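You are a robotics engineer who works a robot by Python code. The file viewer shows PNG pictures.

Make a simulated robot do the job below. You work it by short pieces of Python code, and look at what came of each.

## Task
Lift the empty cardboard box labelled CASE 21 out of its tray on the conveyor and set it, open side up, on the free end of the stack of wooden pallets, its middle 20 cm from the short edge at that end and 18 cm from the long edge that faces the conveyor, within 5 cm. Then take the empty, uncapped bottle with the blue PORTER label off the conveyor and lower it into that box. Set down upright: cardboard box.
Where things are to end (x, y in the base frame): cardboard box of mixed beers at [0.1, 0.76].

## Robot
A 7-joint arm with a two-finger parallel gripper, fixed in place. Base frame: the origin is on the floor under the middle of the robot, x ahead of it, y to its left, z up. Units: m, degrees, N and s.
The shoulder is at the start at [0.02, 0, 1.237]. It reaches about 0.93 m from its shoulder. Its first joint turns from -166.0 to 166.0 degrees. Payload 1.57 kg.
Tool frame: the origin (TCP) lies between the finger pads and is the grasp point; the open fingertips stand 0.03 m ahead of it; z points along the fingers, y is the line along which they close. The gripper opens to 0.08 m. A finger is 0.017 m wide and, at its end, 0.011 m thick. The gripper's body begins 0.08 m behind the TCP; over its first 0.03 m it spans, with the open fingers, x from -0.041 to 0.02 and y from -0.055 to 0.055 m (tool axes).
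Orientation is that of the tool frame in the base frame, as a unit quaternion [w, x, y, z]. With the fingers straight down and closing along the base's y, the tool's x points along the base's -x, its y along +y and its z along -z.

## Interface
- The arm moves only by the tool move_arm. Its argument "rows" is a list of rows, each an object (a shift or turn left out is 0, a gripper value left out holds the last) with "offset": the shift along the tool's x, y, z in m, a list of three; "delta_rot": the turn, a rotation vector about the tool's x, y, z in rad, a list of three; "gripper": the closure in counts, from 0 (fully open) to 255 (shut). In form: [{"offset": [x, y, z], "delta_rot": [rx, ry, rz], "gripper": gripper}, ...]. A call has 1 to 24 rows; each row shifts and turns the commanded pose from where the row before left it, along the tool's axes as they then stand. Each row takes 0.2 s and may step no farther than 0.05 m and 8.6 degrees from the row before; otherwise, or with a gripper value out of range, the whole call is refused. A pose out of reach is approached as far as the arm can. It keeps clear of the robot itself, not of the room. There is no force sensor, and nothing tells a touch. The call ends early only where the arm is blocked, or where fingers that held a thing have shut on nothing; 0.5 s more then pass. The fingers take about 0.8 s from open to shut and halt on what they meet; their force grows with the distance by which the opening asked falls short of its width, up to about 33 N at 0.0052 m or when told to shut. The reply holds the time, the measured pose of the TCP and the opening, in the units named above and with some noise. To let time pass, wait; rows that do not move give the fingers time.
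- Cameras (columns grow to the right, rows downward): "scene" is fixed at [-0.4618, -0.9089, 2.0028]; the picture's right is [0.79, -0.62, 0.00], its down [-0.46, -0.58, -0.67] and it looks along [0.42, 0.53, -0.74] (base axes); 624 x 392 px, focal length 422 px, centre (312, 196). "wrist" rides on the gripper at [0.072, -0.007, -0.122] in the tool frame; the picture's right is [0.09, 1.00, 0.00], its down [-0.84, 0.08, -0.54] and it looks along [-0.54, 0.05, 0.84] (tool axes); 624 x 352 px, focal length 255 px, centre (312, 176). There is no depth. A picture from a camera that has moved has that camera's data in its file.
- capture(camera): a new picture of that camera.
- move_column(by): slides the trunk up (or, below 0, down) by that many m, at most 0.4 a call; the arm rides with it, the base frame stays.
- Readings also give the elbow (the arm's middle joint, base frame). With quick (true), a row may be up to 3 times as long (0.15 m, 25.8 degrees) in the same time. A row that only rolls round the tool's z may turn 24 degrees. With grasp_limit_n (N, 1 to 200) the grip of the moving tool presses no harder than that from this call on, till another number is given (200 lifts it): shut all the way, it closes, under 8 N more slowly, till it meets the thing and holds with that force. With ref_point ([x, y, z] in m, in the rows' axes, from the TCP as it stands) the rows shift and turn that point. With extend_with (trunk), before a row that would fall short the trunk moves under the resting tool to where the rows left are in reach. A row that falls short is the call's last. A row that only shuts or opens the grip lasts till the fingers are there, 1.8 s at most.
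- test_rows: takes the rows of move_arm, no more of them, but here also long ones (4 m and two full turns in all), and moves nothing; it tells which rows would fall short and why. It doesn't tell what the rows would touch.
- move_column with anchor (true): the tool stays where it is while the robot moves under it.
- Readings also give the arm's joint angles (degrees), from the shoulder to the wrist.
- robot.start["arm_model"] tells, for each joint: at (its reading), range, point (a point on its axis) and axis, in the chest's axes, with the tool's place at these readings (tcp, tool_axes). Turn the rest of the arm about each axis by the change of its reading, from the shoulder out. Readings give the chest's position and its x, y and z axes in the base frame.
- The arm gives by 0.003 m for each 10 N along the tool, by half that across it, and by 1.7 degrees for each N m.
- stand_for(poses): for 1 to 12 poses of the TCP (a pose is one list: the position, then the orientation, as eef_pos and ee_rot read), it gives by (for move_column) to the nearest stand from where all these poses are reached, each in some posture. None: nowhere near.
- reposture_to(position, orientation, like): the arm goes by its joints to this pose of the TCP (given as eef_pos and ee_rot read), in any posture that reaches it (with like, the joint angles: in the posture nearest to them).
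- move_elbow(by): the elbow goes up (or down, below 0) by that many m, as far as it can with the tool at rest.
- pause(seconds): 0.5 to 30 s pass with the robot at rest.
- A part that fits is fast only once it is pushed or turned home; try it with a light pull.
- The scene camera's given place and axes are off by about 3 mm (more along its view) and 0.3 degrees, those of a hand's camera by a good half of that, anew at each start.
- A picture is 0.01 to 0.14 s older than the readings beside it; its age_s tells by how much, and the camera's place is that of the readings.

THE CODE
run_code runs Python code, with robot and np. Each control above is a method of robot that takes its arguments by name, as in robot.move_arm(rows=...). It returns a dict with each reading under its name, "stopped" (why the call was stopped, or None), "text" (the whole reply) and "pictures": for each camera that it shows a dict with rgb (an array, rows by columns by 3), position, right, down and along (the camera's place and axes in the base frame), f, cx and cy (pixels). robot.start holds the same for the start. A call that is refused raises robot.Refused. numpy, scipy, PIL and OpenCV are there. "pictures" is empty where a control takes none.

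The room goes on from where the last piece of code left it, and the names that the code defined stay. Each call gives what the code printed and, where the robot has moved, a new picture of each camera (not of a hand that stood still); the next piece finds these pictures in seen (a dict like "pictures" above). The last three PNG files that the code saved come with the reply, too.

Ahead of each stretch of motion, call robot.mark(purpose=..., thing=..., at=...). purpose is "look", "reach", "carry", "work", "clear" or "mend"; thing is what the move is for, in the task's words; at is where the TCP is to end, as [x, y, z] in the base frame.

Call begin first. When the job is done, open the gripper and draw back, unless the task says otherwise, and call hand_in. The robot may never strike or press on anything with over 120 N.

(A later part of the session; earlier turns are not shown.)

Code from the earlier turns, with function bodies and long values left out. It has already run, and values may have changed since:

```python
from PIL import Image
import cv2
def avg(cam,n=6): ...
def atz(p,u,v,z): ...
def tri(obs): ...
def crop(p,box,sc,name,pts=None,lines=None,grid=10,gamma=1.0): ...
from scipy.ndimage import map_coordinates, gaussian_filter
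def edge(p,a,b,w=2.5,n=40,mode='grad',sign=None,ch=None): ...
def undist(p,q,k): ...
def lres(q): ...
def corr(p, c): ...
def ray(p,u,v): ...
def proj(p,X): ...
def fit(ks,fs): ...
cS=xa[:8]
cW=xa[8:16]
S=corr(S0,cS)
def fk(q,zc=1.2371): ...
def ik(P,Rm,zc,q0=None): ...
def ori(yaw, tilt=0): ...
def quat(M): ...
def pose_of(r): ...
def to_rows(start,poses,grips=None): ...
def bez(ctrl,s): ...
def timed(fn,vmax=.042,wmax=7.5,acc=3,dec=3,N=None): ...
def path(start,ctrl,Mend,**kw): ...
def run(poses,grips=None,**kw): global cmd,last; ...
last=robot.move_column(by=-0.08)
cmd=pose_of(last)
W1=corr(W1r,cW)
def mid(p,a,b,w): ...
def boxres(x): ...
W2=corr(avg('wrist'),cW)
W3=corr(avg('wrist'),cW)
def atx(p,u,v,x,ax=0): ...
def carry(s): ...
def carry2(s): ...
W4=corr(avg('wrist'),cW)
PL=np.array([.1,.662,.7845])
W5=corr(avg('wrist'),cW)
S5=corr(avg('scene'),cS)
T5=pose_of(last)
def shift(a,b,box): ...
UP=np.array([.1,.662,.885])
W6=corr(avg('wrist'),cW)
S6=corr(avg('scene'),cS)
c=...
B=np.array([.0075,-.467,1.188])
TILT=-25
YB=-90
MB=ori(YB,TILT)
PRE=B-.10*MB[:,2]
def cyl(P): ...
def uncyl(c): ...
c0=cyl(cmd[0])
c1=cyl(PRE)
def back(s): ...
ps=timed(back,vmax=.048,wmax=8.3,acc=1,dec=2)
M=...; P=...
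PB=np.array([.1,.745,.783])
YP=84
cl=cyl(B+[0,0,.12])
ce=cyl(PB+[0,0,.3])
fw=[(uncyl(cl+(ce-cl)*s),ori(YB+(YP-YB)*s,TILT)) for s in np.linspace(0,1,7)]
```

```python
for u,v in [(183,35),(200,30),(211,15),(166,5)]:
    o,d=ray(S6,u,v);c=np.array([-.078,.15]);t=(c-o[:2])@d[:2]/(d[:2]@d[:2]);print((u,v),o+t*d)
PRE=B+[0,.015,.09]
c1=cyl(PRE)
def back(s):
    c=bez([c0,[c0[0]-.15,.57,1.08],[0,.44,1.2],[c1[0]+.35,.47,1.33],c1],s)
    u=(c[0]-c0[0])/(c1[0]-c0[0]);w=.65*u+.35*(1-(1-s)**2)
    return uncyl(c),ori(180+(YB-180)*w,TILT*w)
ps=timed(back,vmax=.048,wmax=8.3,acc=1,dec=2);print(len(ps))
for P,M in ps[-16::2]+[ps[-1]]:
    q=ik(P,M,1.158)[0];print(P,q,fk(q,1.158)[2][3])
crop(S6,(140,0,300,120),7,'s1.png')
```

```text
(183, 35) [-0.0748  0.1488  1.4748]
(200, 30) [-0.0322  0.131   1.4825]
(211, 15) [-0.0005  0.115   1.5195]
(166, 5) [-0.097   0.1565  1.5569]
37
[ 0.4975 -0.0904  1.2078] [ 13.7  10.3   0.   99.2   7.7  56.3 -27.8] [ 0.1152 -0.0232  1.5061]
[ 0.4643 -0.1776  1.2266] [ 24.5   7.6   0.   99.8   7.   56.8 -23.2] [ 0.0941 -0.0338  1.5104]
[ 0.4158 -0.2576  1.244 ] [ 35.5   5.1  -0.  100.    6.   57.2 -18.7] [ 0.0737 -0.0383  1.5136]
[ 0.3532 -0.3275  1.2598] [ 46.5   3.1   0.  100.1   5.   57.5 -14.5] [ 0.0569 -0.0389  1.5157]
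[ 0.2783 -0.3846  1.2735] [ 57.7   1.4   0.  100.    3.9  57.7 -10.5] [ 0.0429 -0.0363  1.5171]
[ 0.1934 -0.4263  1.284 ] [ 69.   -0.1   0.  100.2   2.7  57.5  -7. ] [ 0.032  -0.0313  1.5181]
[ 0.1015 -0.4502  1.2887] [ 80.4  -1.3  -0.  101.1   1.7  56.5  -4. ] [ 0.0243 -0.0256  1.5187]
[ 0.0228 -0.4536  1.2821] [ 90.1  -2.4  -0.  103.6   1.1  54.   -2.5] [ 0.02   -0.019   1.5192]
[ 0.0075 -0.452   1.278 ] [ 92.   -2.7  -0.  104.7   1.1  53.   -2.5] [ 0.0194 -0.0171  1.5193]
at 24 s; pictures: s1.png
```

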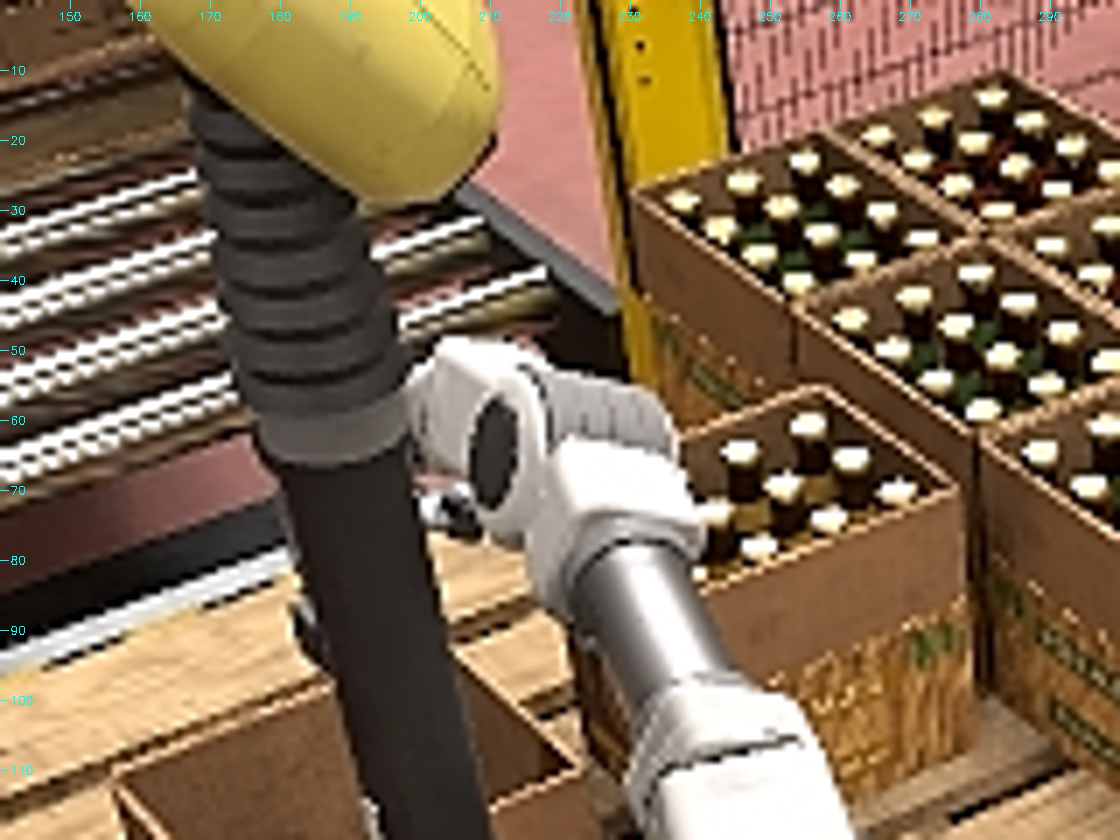

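```python
t=robot.test_rows(rows=to_rows(cmd,ps[1::2]+[ps[-1],(B,MB)]))['text'];print(t);assert t.startswith('every row')
robot.mark(purpose='reach',thing='empty, uncapped bottle with the blue PORTER label',at=B.tolist())
sm=.5
pa=timed(lambda s:back(s*sm),vmax=.048,wmax=8.3,acc=1,dec=1)
pb=timed(lambda s:back(sm+s*(1-sm)),vmax=.048,wmax=8.3,acc=1,dec=2)
print(len(pa),len(pb));assert max(len(pa),len(pb))<=24
ra=run(pa)
if ra['stopped'] is None and np.linalg.norm(pose_of(ra)[0]-cmd[0])<.01:
    run(pb,[70]+[None]*(len(pb)-1))
W7=corr(avg('wrist'),cW);S7=corr(avg('scene'),cS);T7=pose_of(last)
crop(W7,(230,0,400,170),7,'w1.png',pts=proj(W7,[[B[0],B[1],z] for z in (1.208,1.188,1.15,1.1)]),gamma=.7)
```

```text
every row is in reach
21 18
21 rows; stopped: None
time: 28.8
eef_pos: [0.513, 0.0011, 1.1877]
ee_rot: [0.123, -0.223, 0.967, 0.029]
width: 0.0483
joint angles: [2.3, 13.1, -0.8, 98.8, 8.9, 55.8, -33.3]
elbow: [0.1351, -0.0028, 1.5004]
joints allow a turn about the tool's z of: [250.0, -150.0]
trunk travel left (down, up): [-0.337, 0.143]
chest position: [0.0005, 0.0007, 1.1579]
chest axes: [[1.0, 0.0, -0.0001], [0.0, 1.0, 0.0], [0.0001, 0.0, 1.0]]
err [-0.0019 -0.0008  0.    ] [ 0.1685 -0.186   0.1314]
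18 rows; stopped: None
time: 32.9
eef_pos: [0.006, -0.4504, 1.2787]
ee_rot: [0.153, 0.691, 0.69, -0.152]
width: 0.0585
joint angles: [45.5, -4.1, -44.2, 104.8, -3.4, 53.3, 1.2]
elbow: [0.0018, -0.017, 1.5167]
joints allow a turn about the tool's z of: [170.0, -220.0]
trunk travel left (down, up): [-0.337, 0.143]
chest position: [0.0006, 0.0007, 1.1579]
chest axes: [[1.0, 0.0, -0.0001], [0.0, 1.0, 0.0001], [0.0001, -0.0001, 1.0]]
err [-0.0015  0.0016  0.0007] [ 0.0918 -0.0966 -0.0616]
at 33 s; pictures: scene, wrist, w1.png
```

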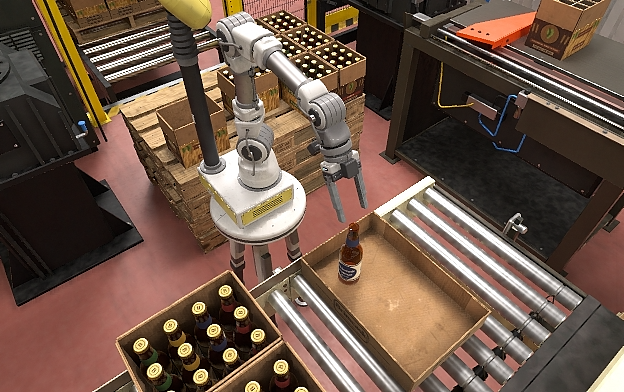

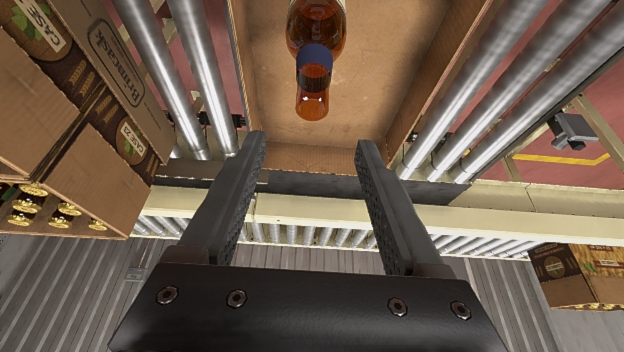

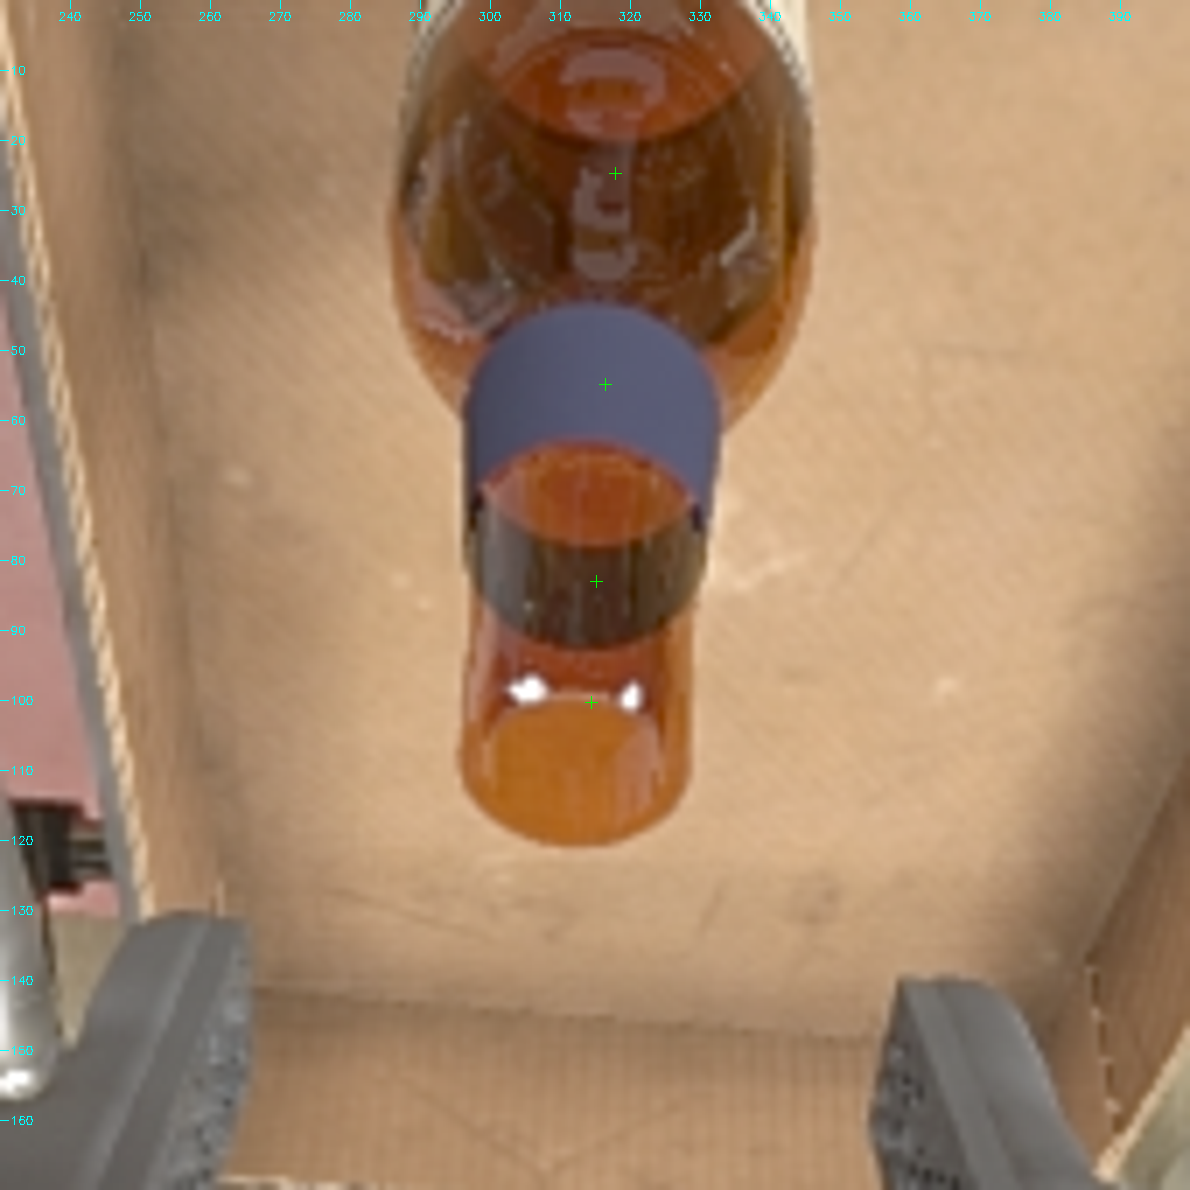

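```python
print(tri([(S,354,226.3),(W1,461,55),(W2,582,138),(W3,456.5,82),(W7,312.3,110)]))
print(tri([(W1,461,55),(W7,312.3,110)]))
print(tri([(W2,582,138),(W7,312.3,110)]))
print('band top',tri([(W1,438,48.5),(W7,313.7,78),(S,352.7,236.5)]))
X=tri([(S,354,226.3),(W1,461,55),(W2,582,138),(W3,456.5,82),(W7,312.3,110)])[0]
print('mouth dia',33.5/W7['f']*((X-W7['position'])@W7['along']))
th=np.linspace(0,2*np.pi,13)
def ring(c,r): return np.array(c)+r*np.c_[np.cos(th),np.sin(th),0*th]
crop(W2,(380,20,620,180),6,'w1.png',pts=proj(W2,np.r_[ring(X,.013),ring([X[0],X[1],.984],.03)]),gamma=.7)
crop(S7,(325,210,380,295),14,'s1.png',pts=proj(S7,np.r_[ring(X,.013),ring([X[0],X[1],.984],.03)]),gamma=.7)
```

```text
(array([ 0.0061, -0.4704,  1.2133]), [array([ 0.7, -0.8]), array([ 1. , -2.3]), array([-1.2,  1.4]), array([-0.9, -1.4]), array([-0.4, -1.5])])
(array([ 0.0071, -0.471 ,  1.2142]), [array([ 0.3, -0.9]), array([0.8, 0.1])])
(array([ 0.0059, -0.4711,  1.2139]), [array([-0.9,  1.4]), array([-0.8, -0.3])])
band top (array([ 0.0058, -0.4715,  1.1736]), [array([ 0.3, -2.8]), array([-0.6, -1.8]), array([ 1. , -0.7])])
mouth dia 0.025190551155662877
at 33 s; pictures: w1.png, s1.png
```

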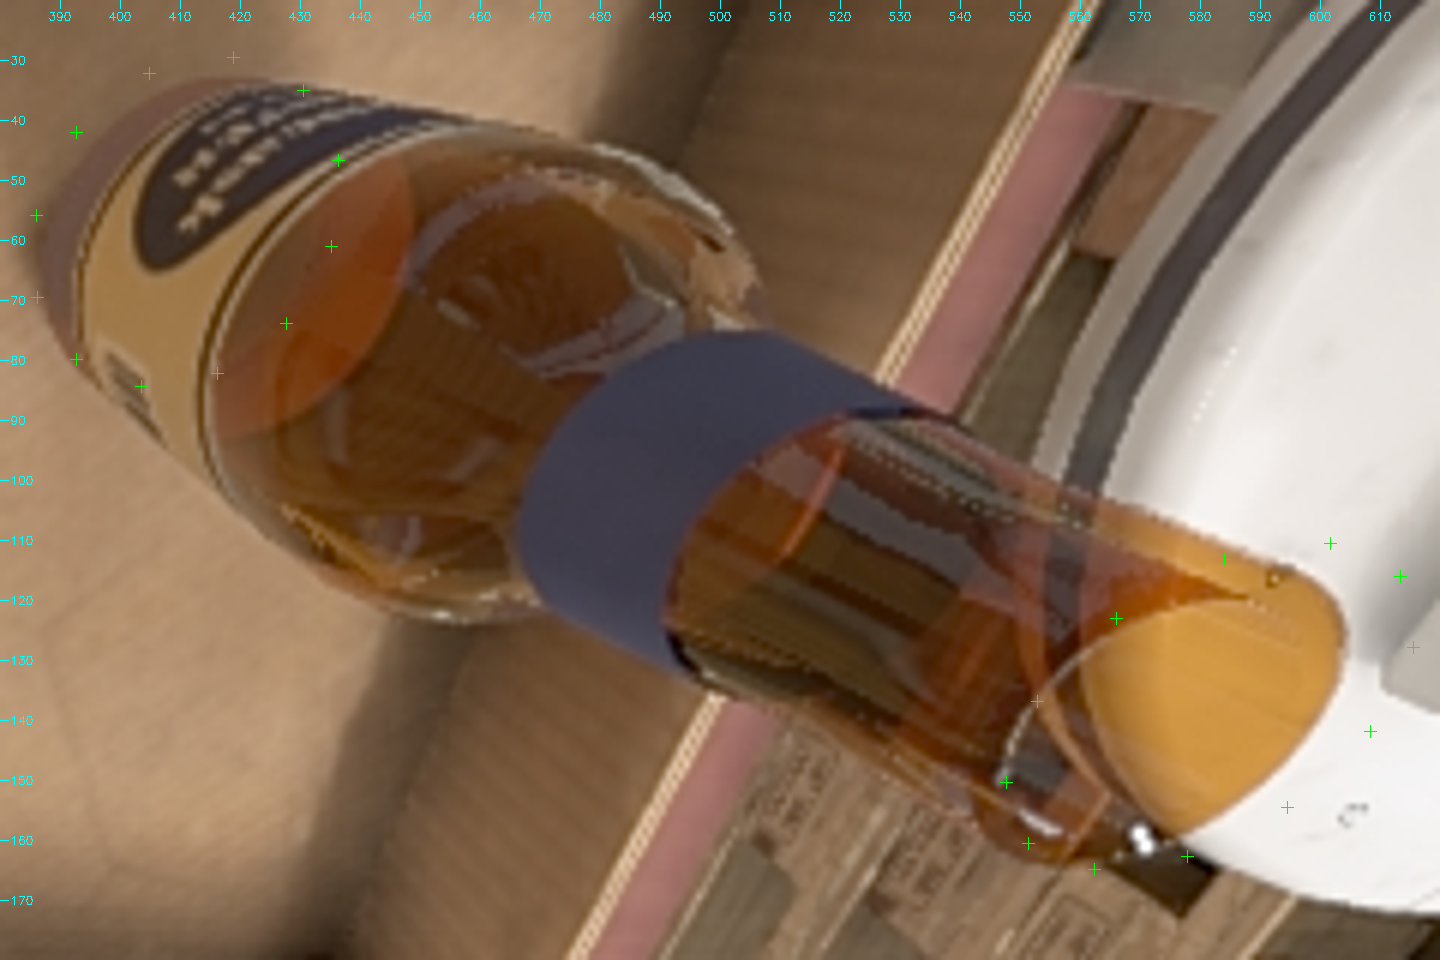

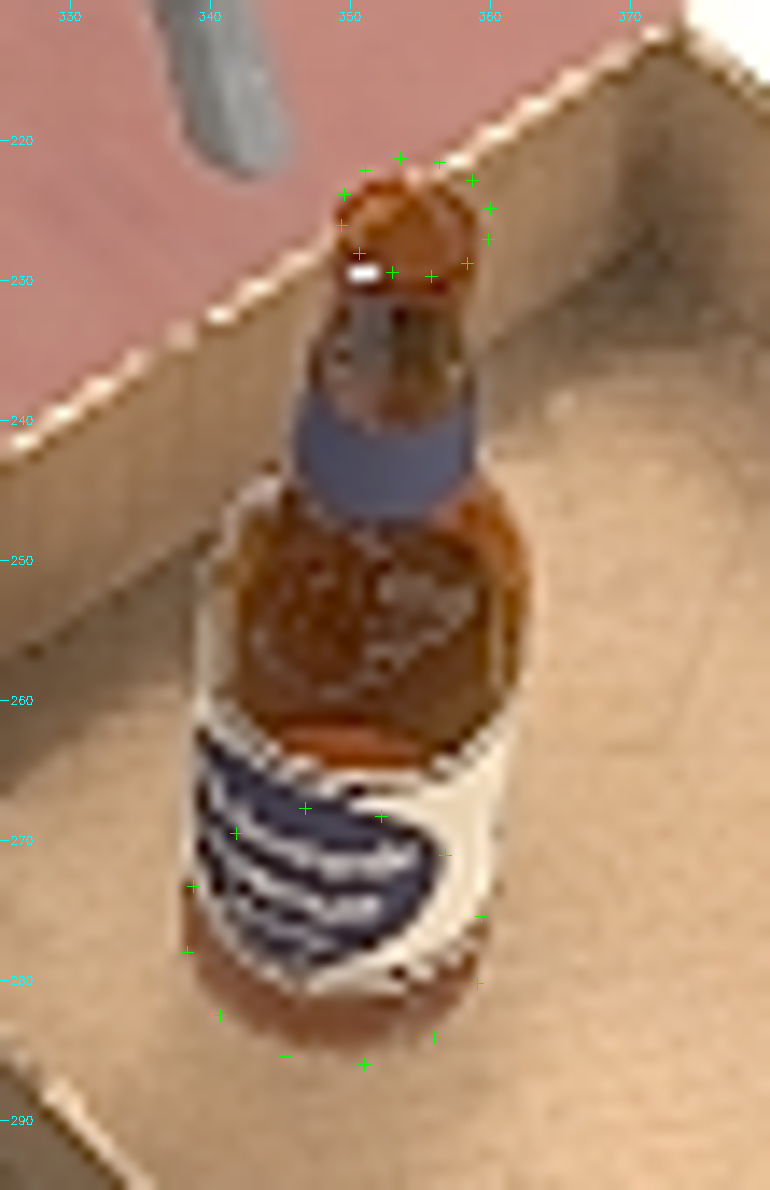

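```python
B=np.array([.0068,-.4688,1.197])
robot.mark(purpose='reach',thing='empty, uncapped bottle with the blue PORTER label',at=B.tolist())
ps=path(cmd,[B],MB,vmax=.03,acc=1,dec=3)
gr=list(np.linspace(70,110,len(ps)))
ps.append(ps[-1]);gr.append(255)
run(ps,gr)
W8=corr(avg('wrist'),cW);S8=corr(avg('scene'),cS);T8=pose_of(last)
crop(W8,(220,0,410,270),5,'w1.png',gamma=.7)
crop(S8,(300,160,390,295),9,'s1.png',pts=proj(S7,ring([X[0],X[1],.984],.03)),gamma=.7)
```

```text
6 rows; stopped: None
time: 34.8
eef_pos: [0.0058, -0.4649, 1.1957]
ee_rot: [0.152, 0.691, 0.69, -0.152]
width: 0.0295
joint angles: [47.5, 3.7, -46.5, 112.9, 6.6, 39.9, -7.5]
elbow: [0.0318, -0.0496, 1.5175]
joints allow a turn about the tool's z of: [230.0, -160.0]
trunk travel left (down, up): [-0.337, 0.143]
chest position: [0.0005, 0.0008, 1.1579]
chest axes: [[1.0, 0.0, 0.0], [0.0, 1.0, 0.0], [0.0, 0.0, 1.0]]
err [-0.001   0.0039 -0.0013] [ 0.1709 -0.0175 -0.0791]
at 35 s; pictures: scene, wrist, w1.png, s1.png
```

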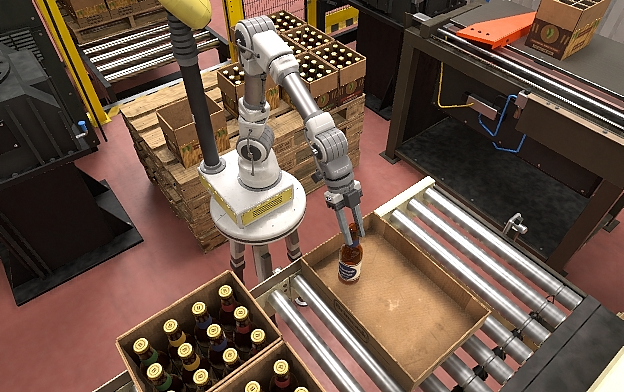

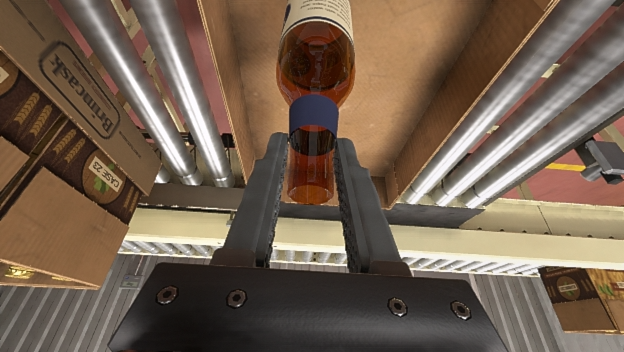

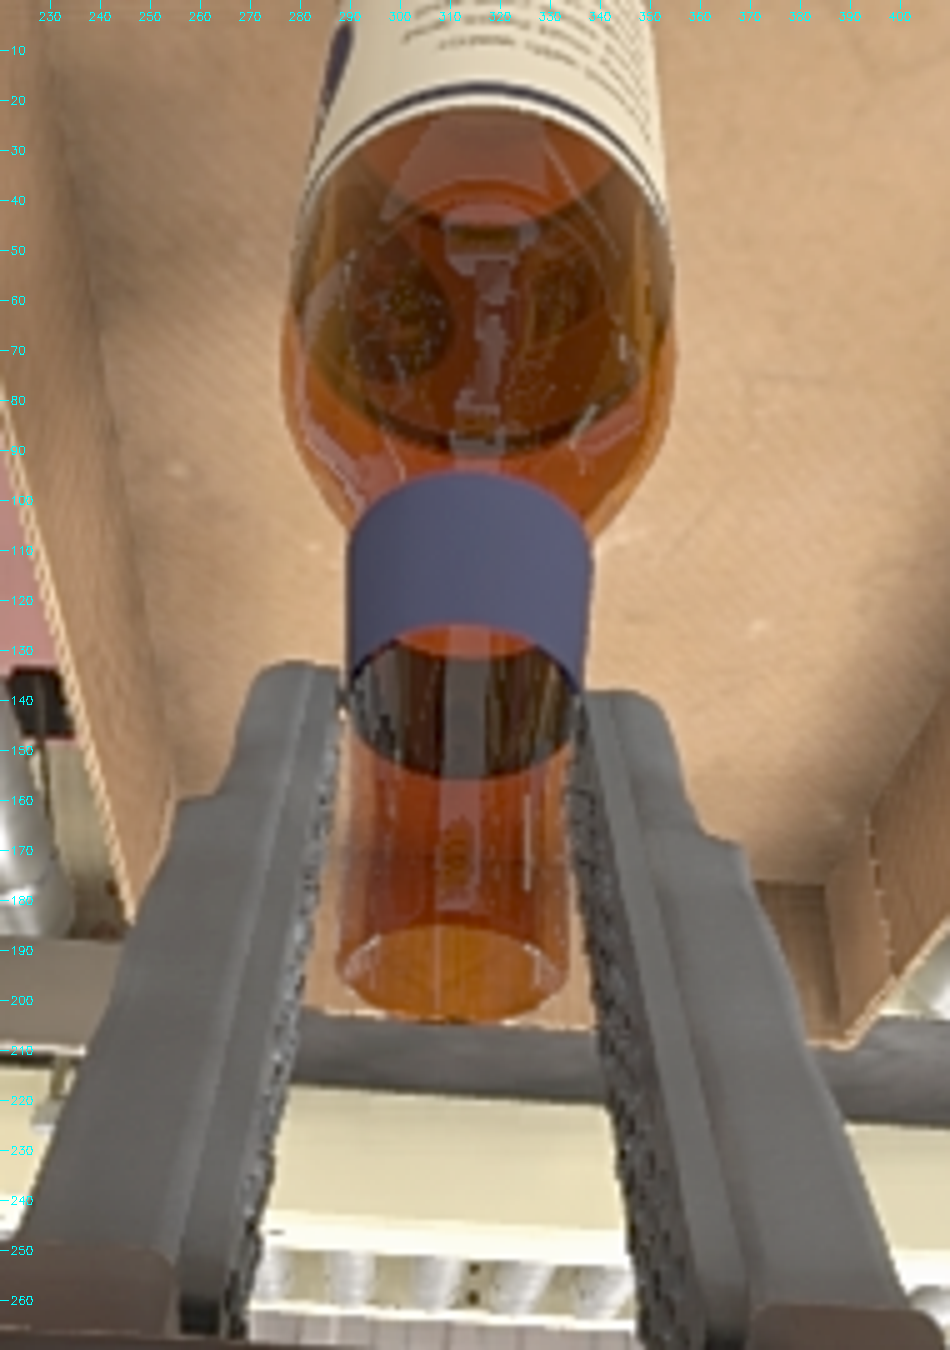

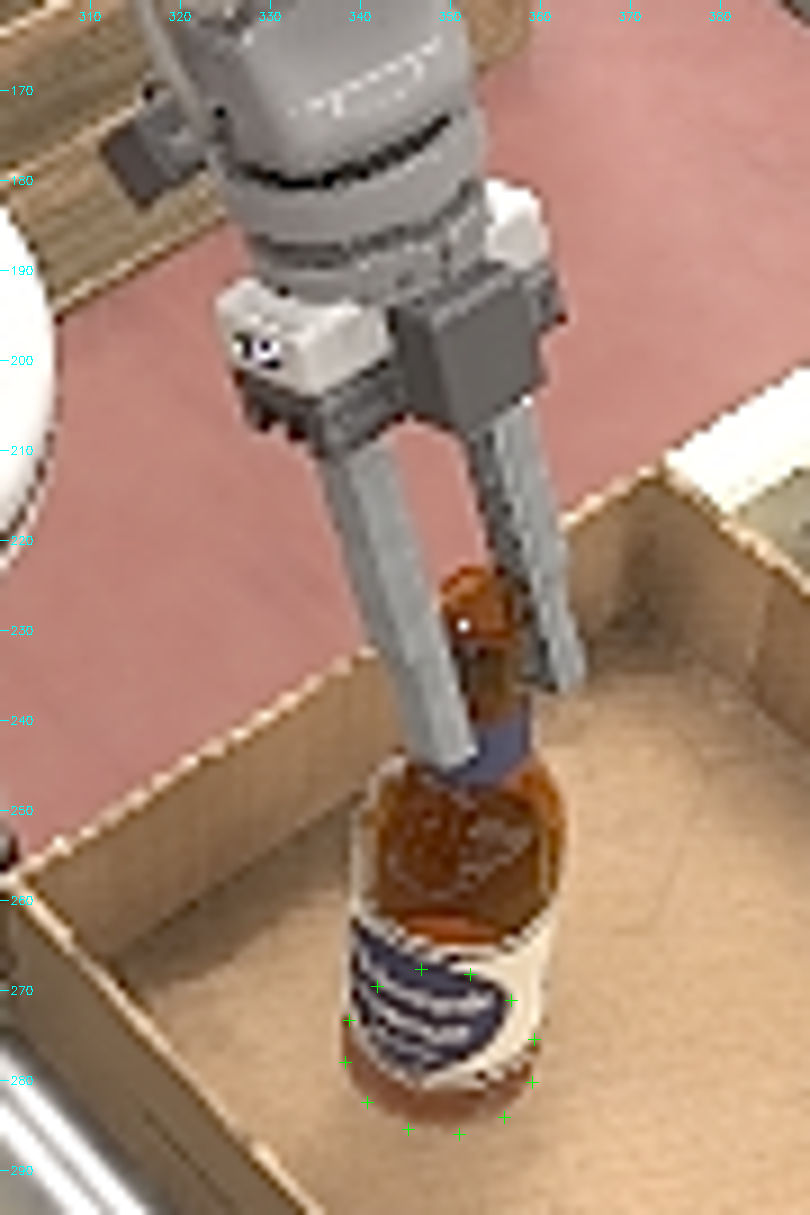

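```python
PB=np.array([.1,.745,.792])
robot.mark(purpose='carry',thing='empty, uncapped bottle with the blue PORTER label',at=PB.tolist())
ps=path(cmd,[B+[0,.002,.08],B+[.01,.002,.12]],MB,vmax=.032,acc=3,dec=1)
run(ps)
W9=corr(avg('wrist'),cW);S9=corr(avg('scene'),cS);T9=pose_of(last)
print(shift(W8,W9,(292,2,345,35)),shift(W8,W9,(294,90,335,130)))
Image.fromarray(np.hstack([W8['rgb'][:270,230:400],W9['rgb'][:270,230:400]])).resize((1360,1080),Image.BICUBIC).save('w1.png')
crop(S9,(320,170,390,270),12,'s1.png',gamma=.8)
```

```text
6 rows; stopped: None
time: 36.4
eef_pos: [0.0153, -0.4672, 1.3155]
ee_rot: [0.152, 0.691, 0.69, -0.152]
width: 0.0294
joint angles: [45.1, -0.9, -45.1, 95.9, -0.4, 59.9, -0.1]
elbow: [0.0185, -0.0304, 1.52]
joints allow a turn about the tool's z of: [170.0, -170.0]
trunk travel left (down, up): [-0.337, 0.143]
chest position: [0.0005, 0.0007, 1.1579]
chest axes: [[1.0, 0.0, 0.0], [0.0, 1.0, 0.0001], [0.0, -0.0001, 1.0]]
err [-0.0015 -0.0004 -0.0015] [ 0.1709 -0.0175 -0.0791]
(0.92, array([0.06, 0.34], dtype=float32)) (0.7, array([-0.16, -0.14], dtype=float32))
at 36 s; pictures: scene, wrist, w1.png, s1.png
```

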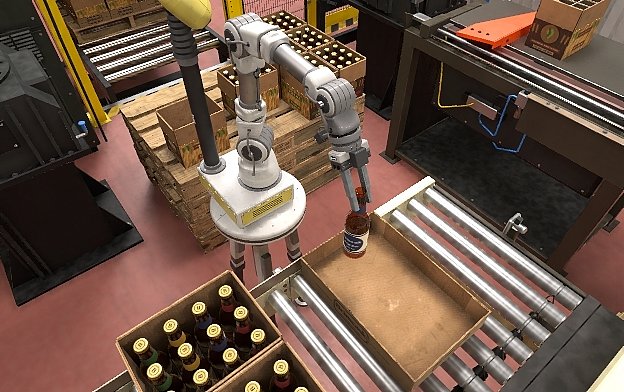

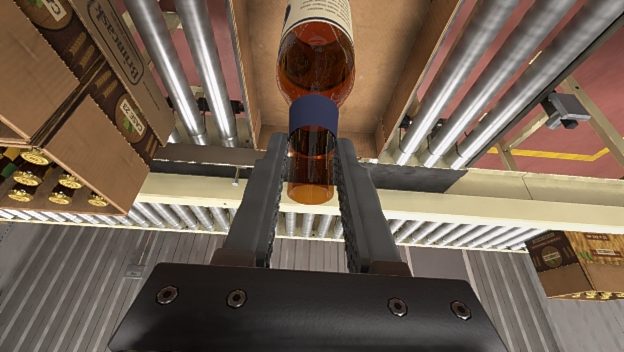

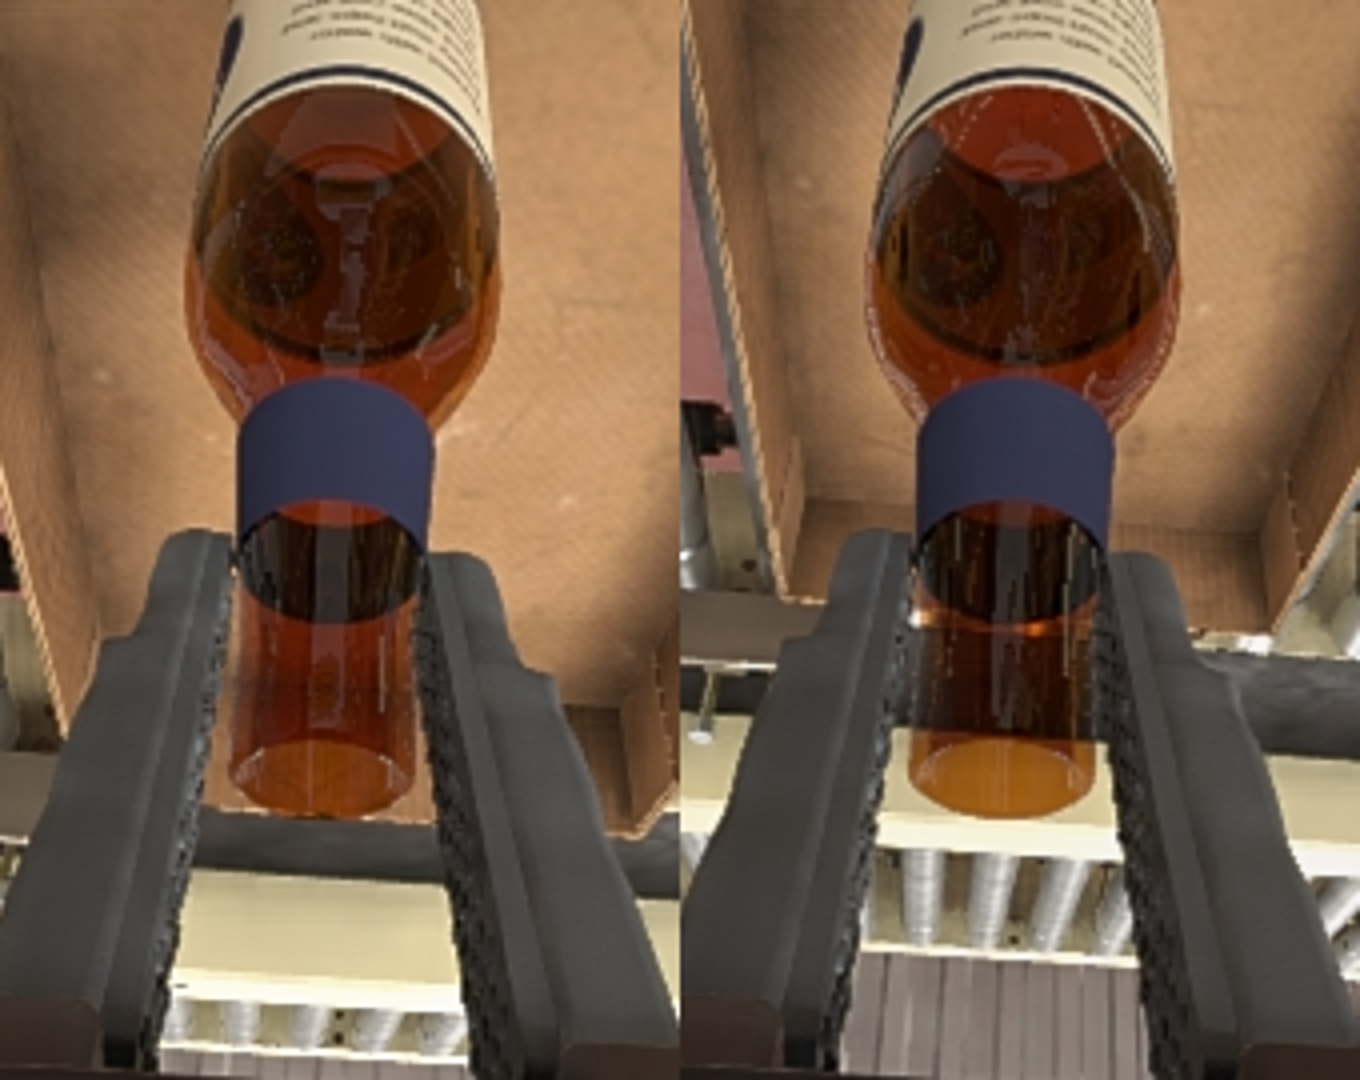

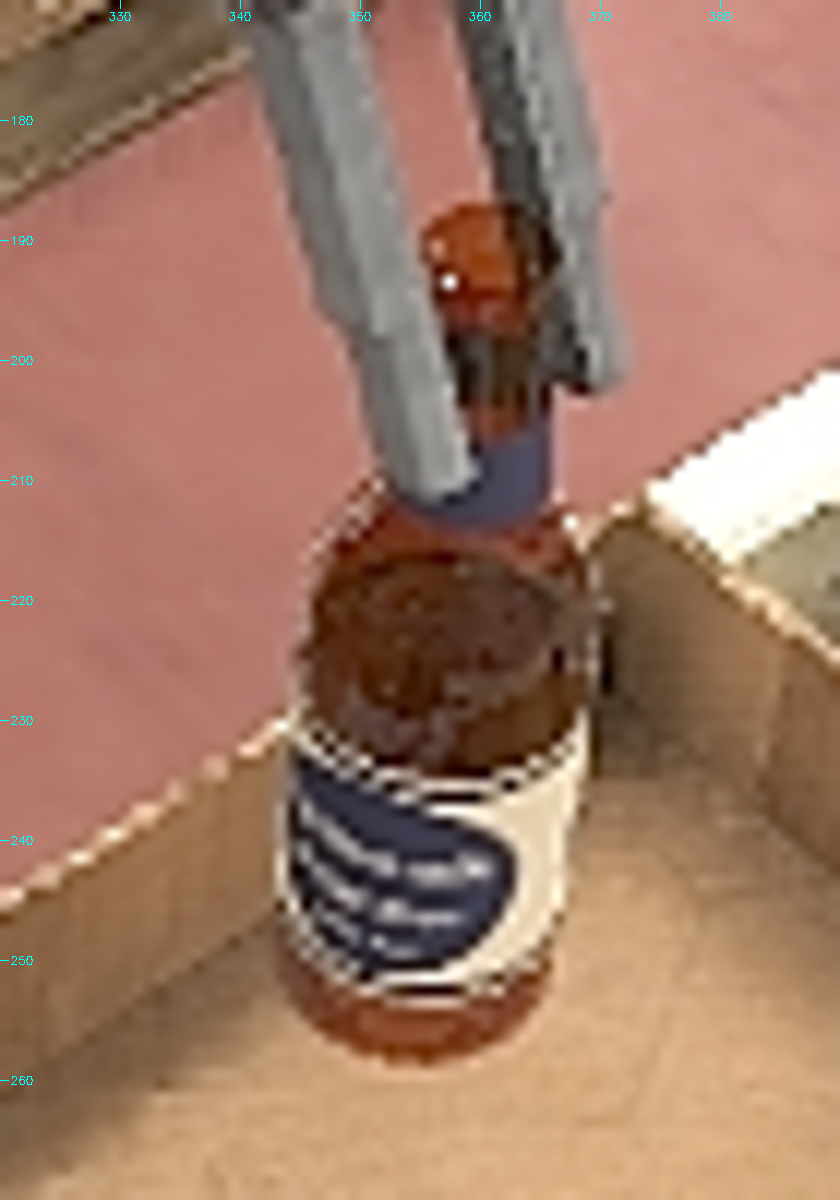

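```python
OV=PB+[0,0,.275]
c0=cyl(cmd[0]);c1=cyl(OV)
def fwd(s):
    c=bez([c0,[c0[0]+.8,.46,1.335],[.1,.42,1.29],[c1[0]-.03,.745,1.20],c1],s)
    u=(c[0]-c0[0])/(c1[0]-c0[0])
    return uncyl(c),ori(YB+(YP-YB)*u,TILT)
MP=ori(YP,TILT)
sm=.46
pa=timed(lambda s:fwd(s*sm),vmax=.047,wmax=8,acc=2,dec=2)
pb=timed(lambda s:fwd(sm+s*(1-sm)),vmax=.047,wmax=8,acc=2,dec=2)
print(len(pa),len(pb))
if len(pb)>24:
    sm=.52
    pa=timed(lambda s:fwd(s*sm),vmax=.047,wmax=8,acc=2,dec=2)
    pb=timed(lambda s:fwd(sm+s*(1-sm)),vmax=.047,wmax=8,acc=2,dec=2)
assert max(len(pa),len(pb))<=24
allp=np.array([p for p,m in pa+pb]);print(allp[::3])
assert (allp[(allp[:,1]<-.3)&(allp[:,0]<.25),2]-.212).min()>1.09
assert (allp[np.linalg.norm(allp[:,:2]-PB[:2],axis=1)>.05,2]-.212).min()>.87
t=robot.test_rows(rows=to_rows(cmd,(pa+pb)[2::3]+[pb[-1],(PB+[0,0,.18],MP),(PB+[0,0,.09],MP),(PB-[0,0,.005],MP)]))['text'];print(t);assert t.startswith('every row')
ra=run(pa)
if ra['stopped'] is None and ra['width']>.027 and np.linalg.norm(pose_of(ra)[0]-cmd[0])<.01:
    run(pb)
W10=corr(avg('wrist'),cW);S10=corr(avg('scene'),cS);T10=pose_of(last)
print(shift(W8,W10,(292,2,345,35)))
c=np.array([[.099+sx*.129,.758+sy*.098,z] for z in (.579,.815) for sx,sy in ((1,1),(-1,1),(-1,-1),(1,-1))])
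crop(W10,(0,0,624,352),3,'w1.png',pts=proj(W10,c),gamma=.8,grid=50)
crop(S10,(135,20,300,200),7,'s1.png',gamma=.8)
```

```text
19 23
[[ 0.032  -0.4664  1.3177]
 [ 0.1518 -0.4447  1.3205]
 [ 0.2758 -0.3866  1.3182]
 [ 0.3814 -0.2997  1.3112]
 [ 0.4634 -0.1905  1.3004]
 [ 0.5181 -0.0655  1.2868]
 [ 0.5381  0.0231  1.2764]
 [ 0.5448  0.1122  1.2654]
 [ 0.5307  0.2451  1.2473]
 [ 0.4894  0.372   1.2273]
 [ 0.4238  0.4878  1.2051]
 [ 0.3378  0.5885  1.1795]
 [ 0.236   0.6714  1.148 ]
 [ 0.1267  0.7334  1.0998]]
every row is in reach
19 rows; stopped: None
time: 40.6
eef_pos: [0.5369, 0.0249, 1.2772]
ee_rot: [0.217, -0.024, 0.976, 0.007]
width: 0.0294
joint angles: [-1.6, 7.8, 1.3, 92.6, 0.0, 54.5, 0.0]
elbow: [0.1017, 0.0049, 1.5105]
joints allow a turn about the tool's z of: [170.0, -170.0]
trunk travel left (down, up): [-0.337, 0.143]
chest position: [0.0006, 0.0009, 1.1579]
chest axes: [[1.0, 0.0, -0.0001], [0.0, 1.0, -0.0001], [0.0001, 0.0001, 1.0]]
err [-0.0012  0.0018  0.0008] [ 0.1895 -0.0654  0.0534]
23 rows; stopped: None
time: 45.7
eef_pos: [0.1013, 0.7465, 1.0654]
ee_rot: [0.162, -0.651, 0.727, 0.146]
width: 0.0294
joint angles: [-74.9, 57.9, 22.3, 49.1, -24.0, 51.0, 10.5]
elbow: [0.0918, 0.3137, 1.3212]
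joints allow a turn about the tool's z of: [180.0, -190.0]
trunk travel left (down, up): [-0.337, 0.143]
chest position: [0.0005, 0.0009, 1.1579]
chest axes: [[1.0, 0.0, 0.0], [0.0, 1.0, -0.0001], [0.0, 0.0001, 1.0]]
err [ 0.0013  0.0015 -0.0016] [ 0.2014  0.0567 -0.2963]
(0.95, array([-0.01,  0.3 ], dtype=float32))
at 46 s; pictures: scene, wrist, w1.png, s1.png
```

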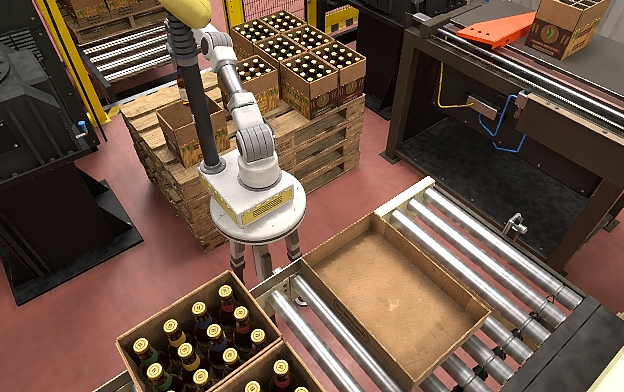

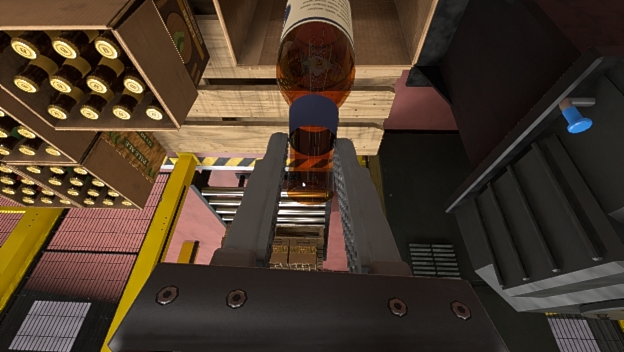

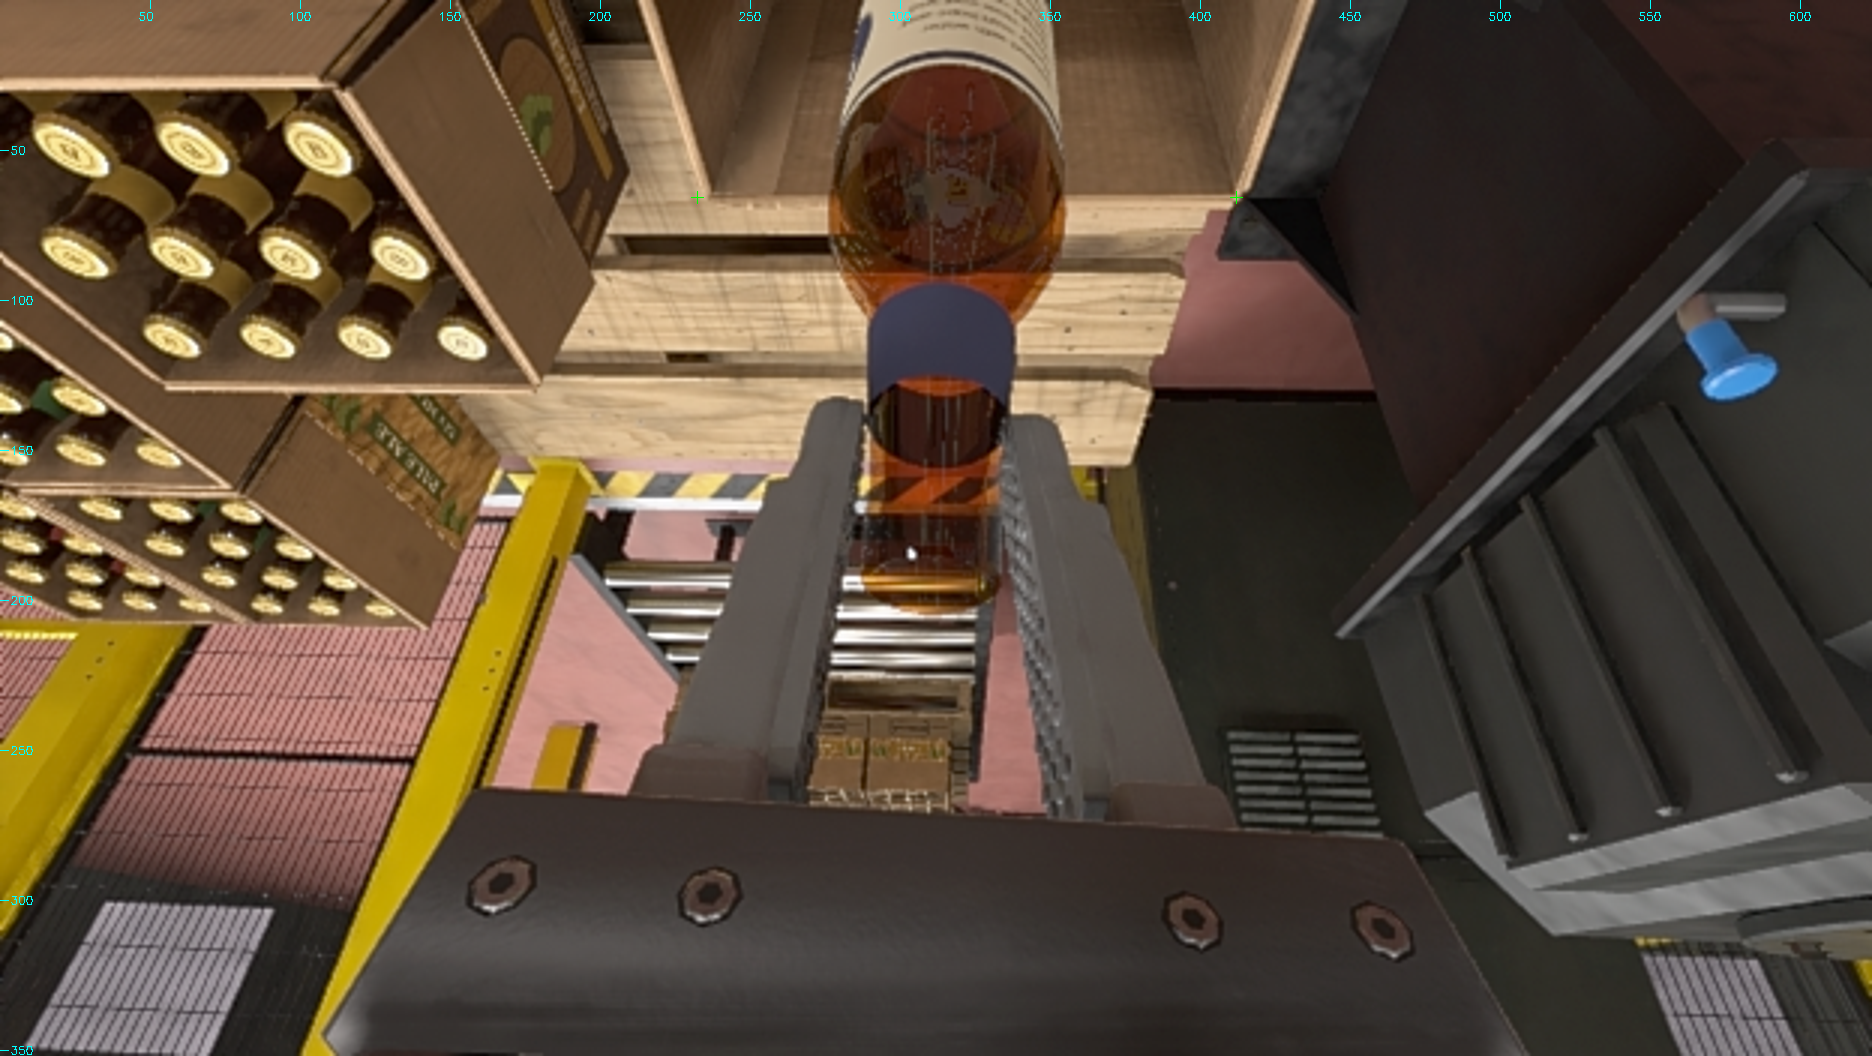

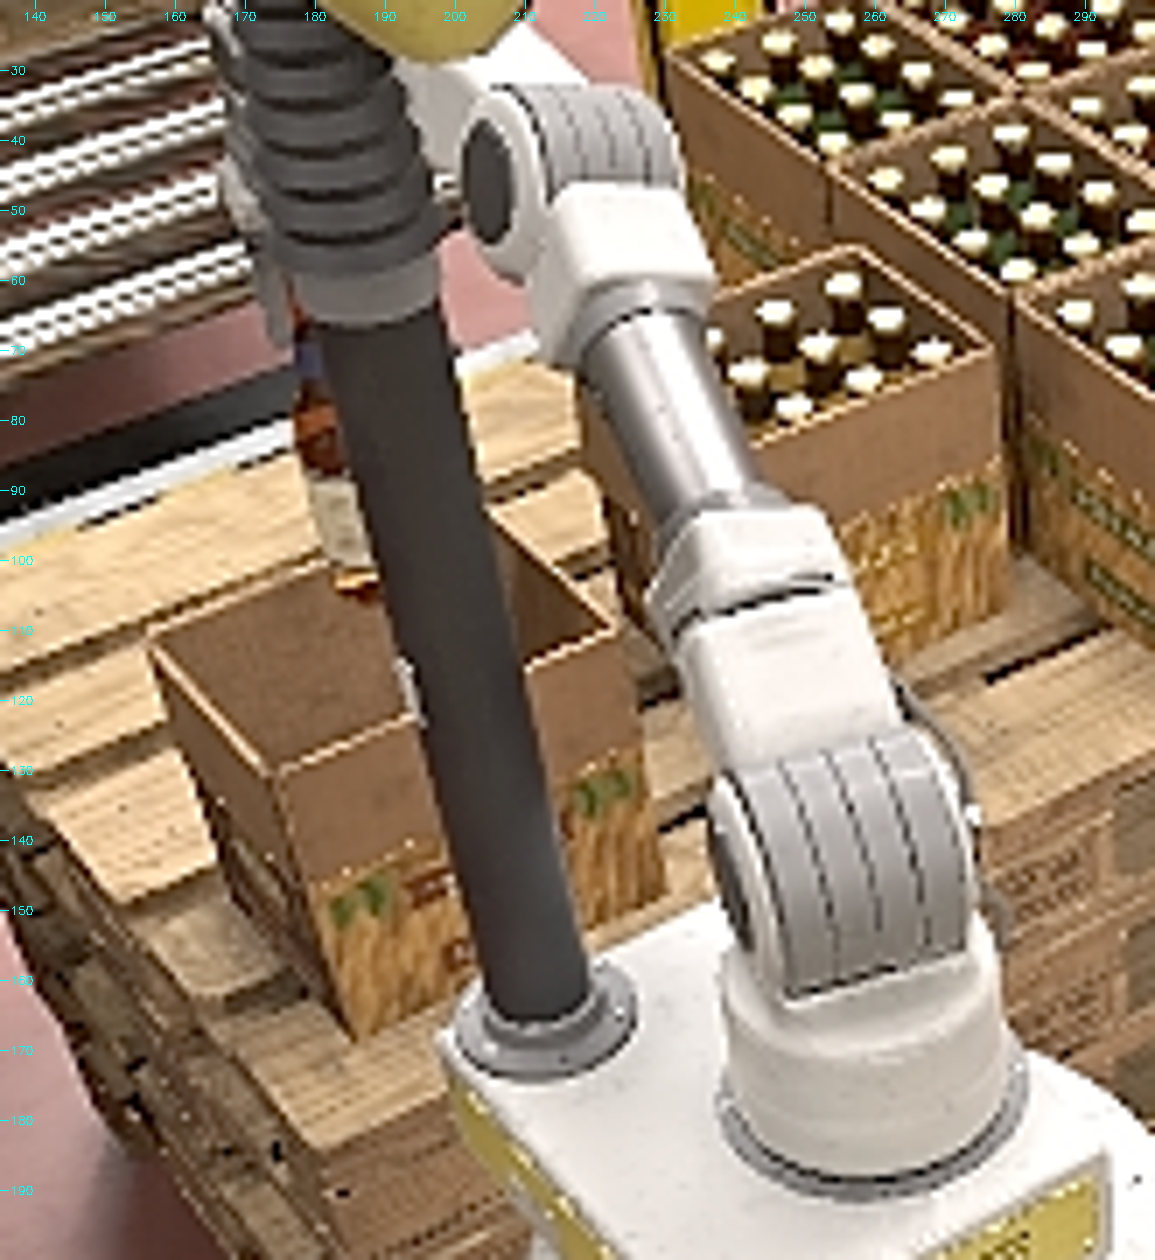

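```python
PB=np.array([.1,.745,.7915])
ps=path(cmd,[PB+[0,0,.004]],MP,vmax=.04,acc=2,dec=3)+[(PB,MP)]
run(ps)
W11=corr(avg('wrist'),cW);S11=corr(avg('scene'),cS);T11=pose_of(last)
print(shift(W10,W11,(292,2,345,35)),shift(W10,W11,(294,90,335,130)))
crop(W11,(0,0,624,352),3,'w1.png',pts=proj(W11,c[[0,1,4,5]]),gamma=.8,grid=50)
```

```text
11 rows; stopped: None
time: 48.3
eef_pos: [0.0996, 0.7466, 0.7941]
ee_rot: [0.162, -0.651, 0.727, 0.146]
width: 0.0294
joint angles: [-77.9, 83.5, 16.5, 43.5, -26.8, 30.2, 12.9]
elbow: [0.0864, 0.3553, 1.1664]
joints allow a turn about the tool's z of: [190.0, -200.0]
trunk travel left (down, up): [-0.337, 0.143]
chest position: [0.0005, 0.0007, 1.158]
chest axes: [[1.0, 0.0, 0.0], [0.0, 1.0, 0.0001], [0.0, -0.0001, 1.0]]
err [-0.0004  0.0016  0.0026] [ 0.2014  0.0567 -0.2963]
None None
at 48 s; pictures: scene, wrist, w1.png
```

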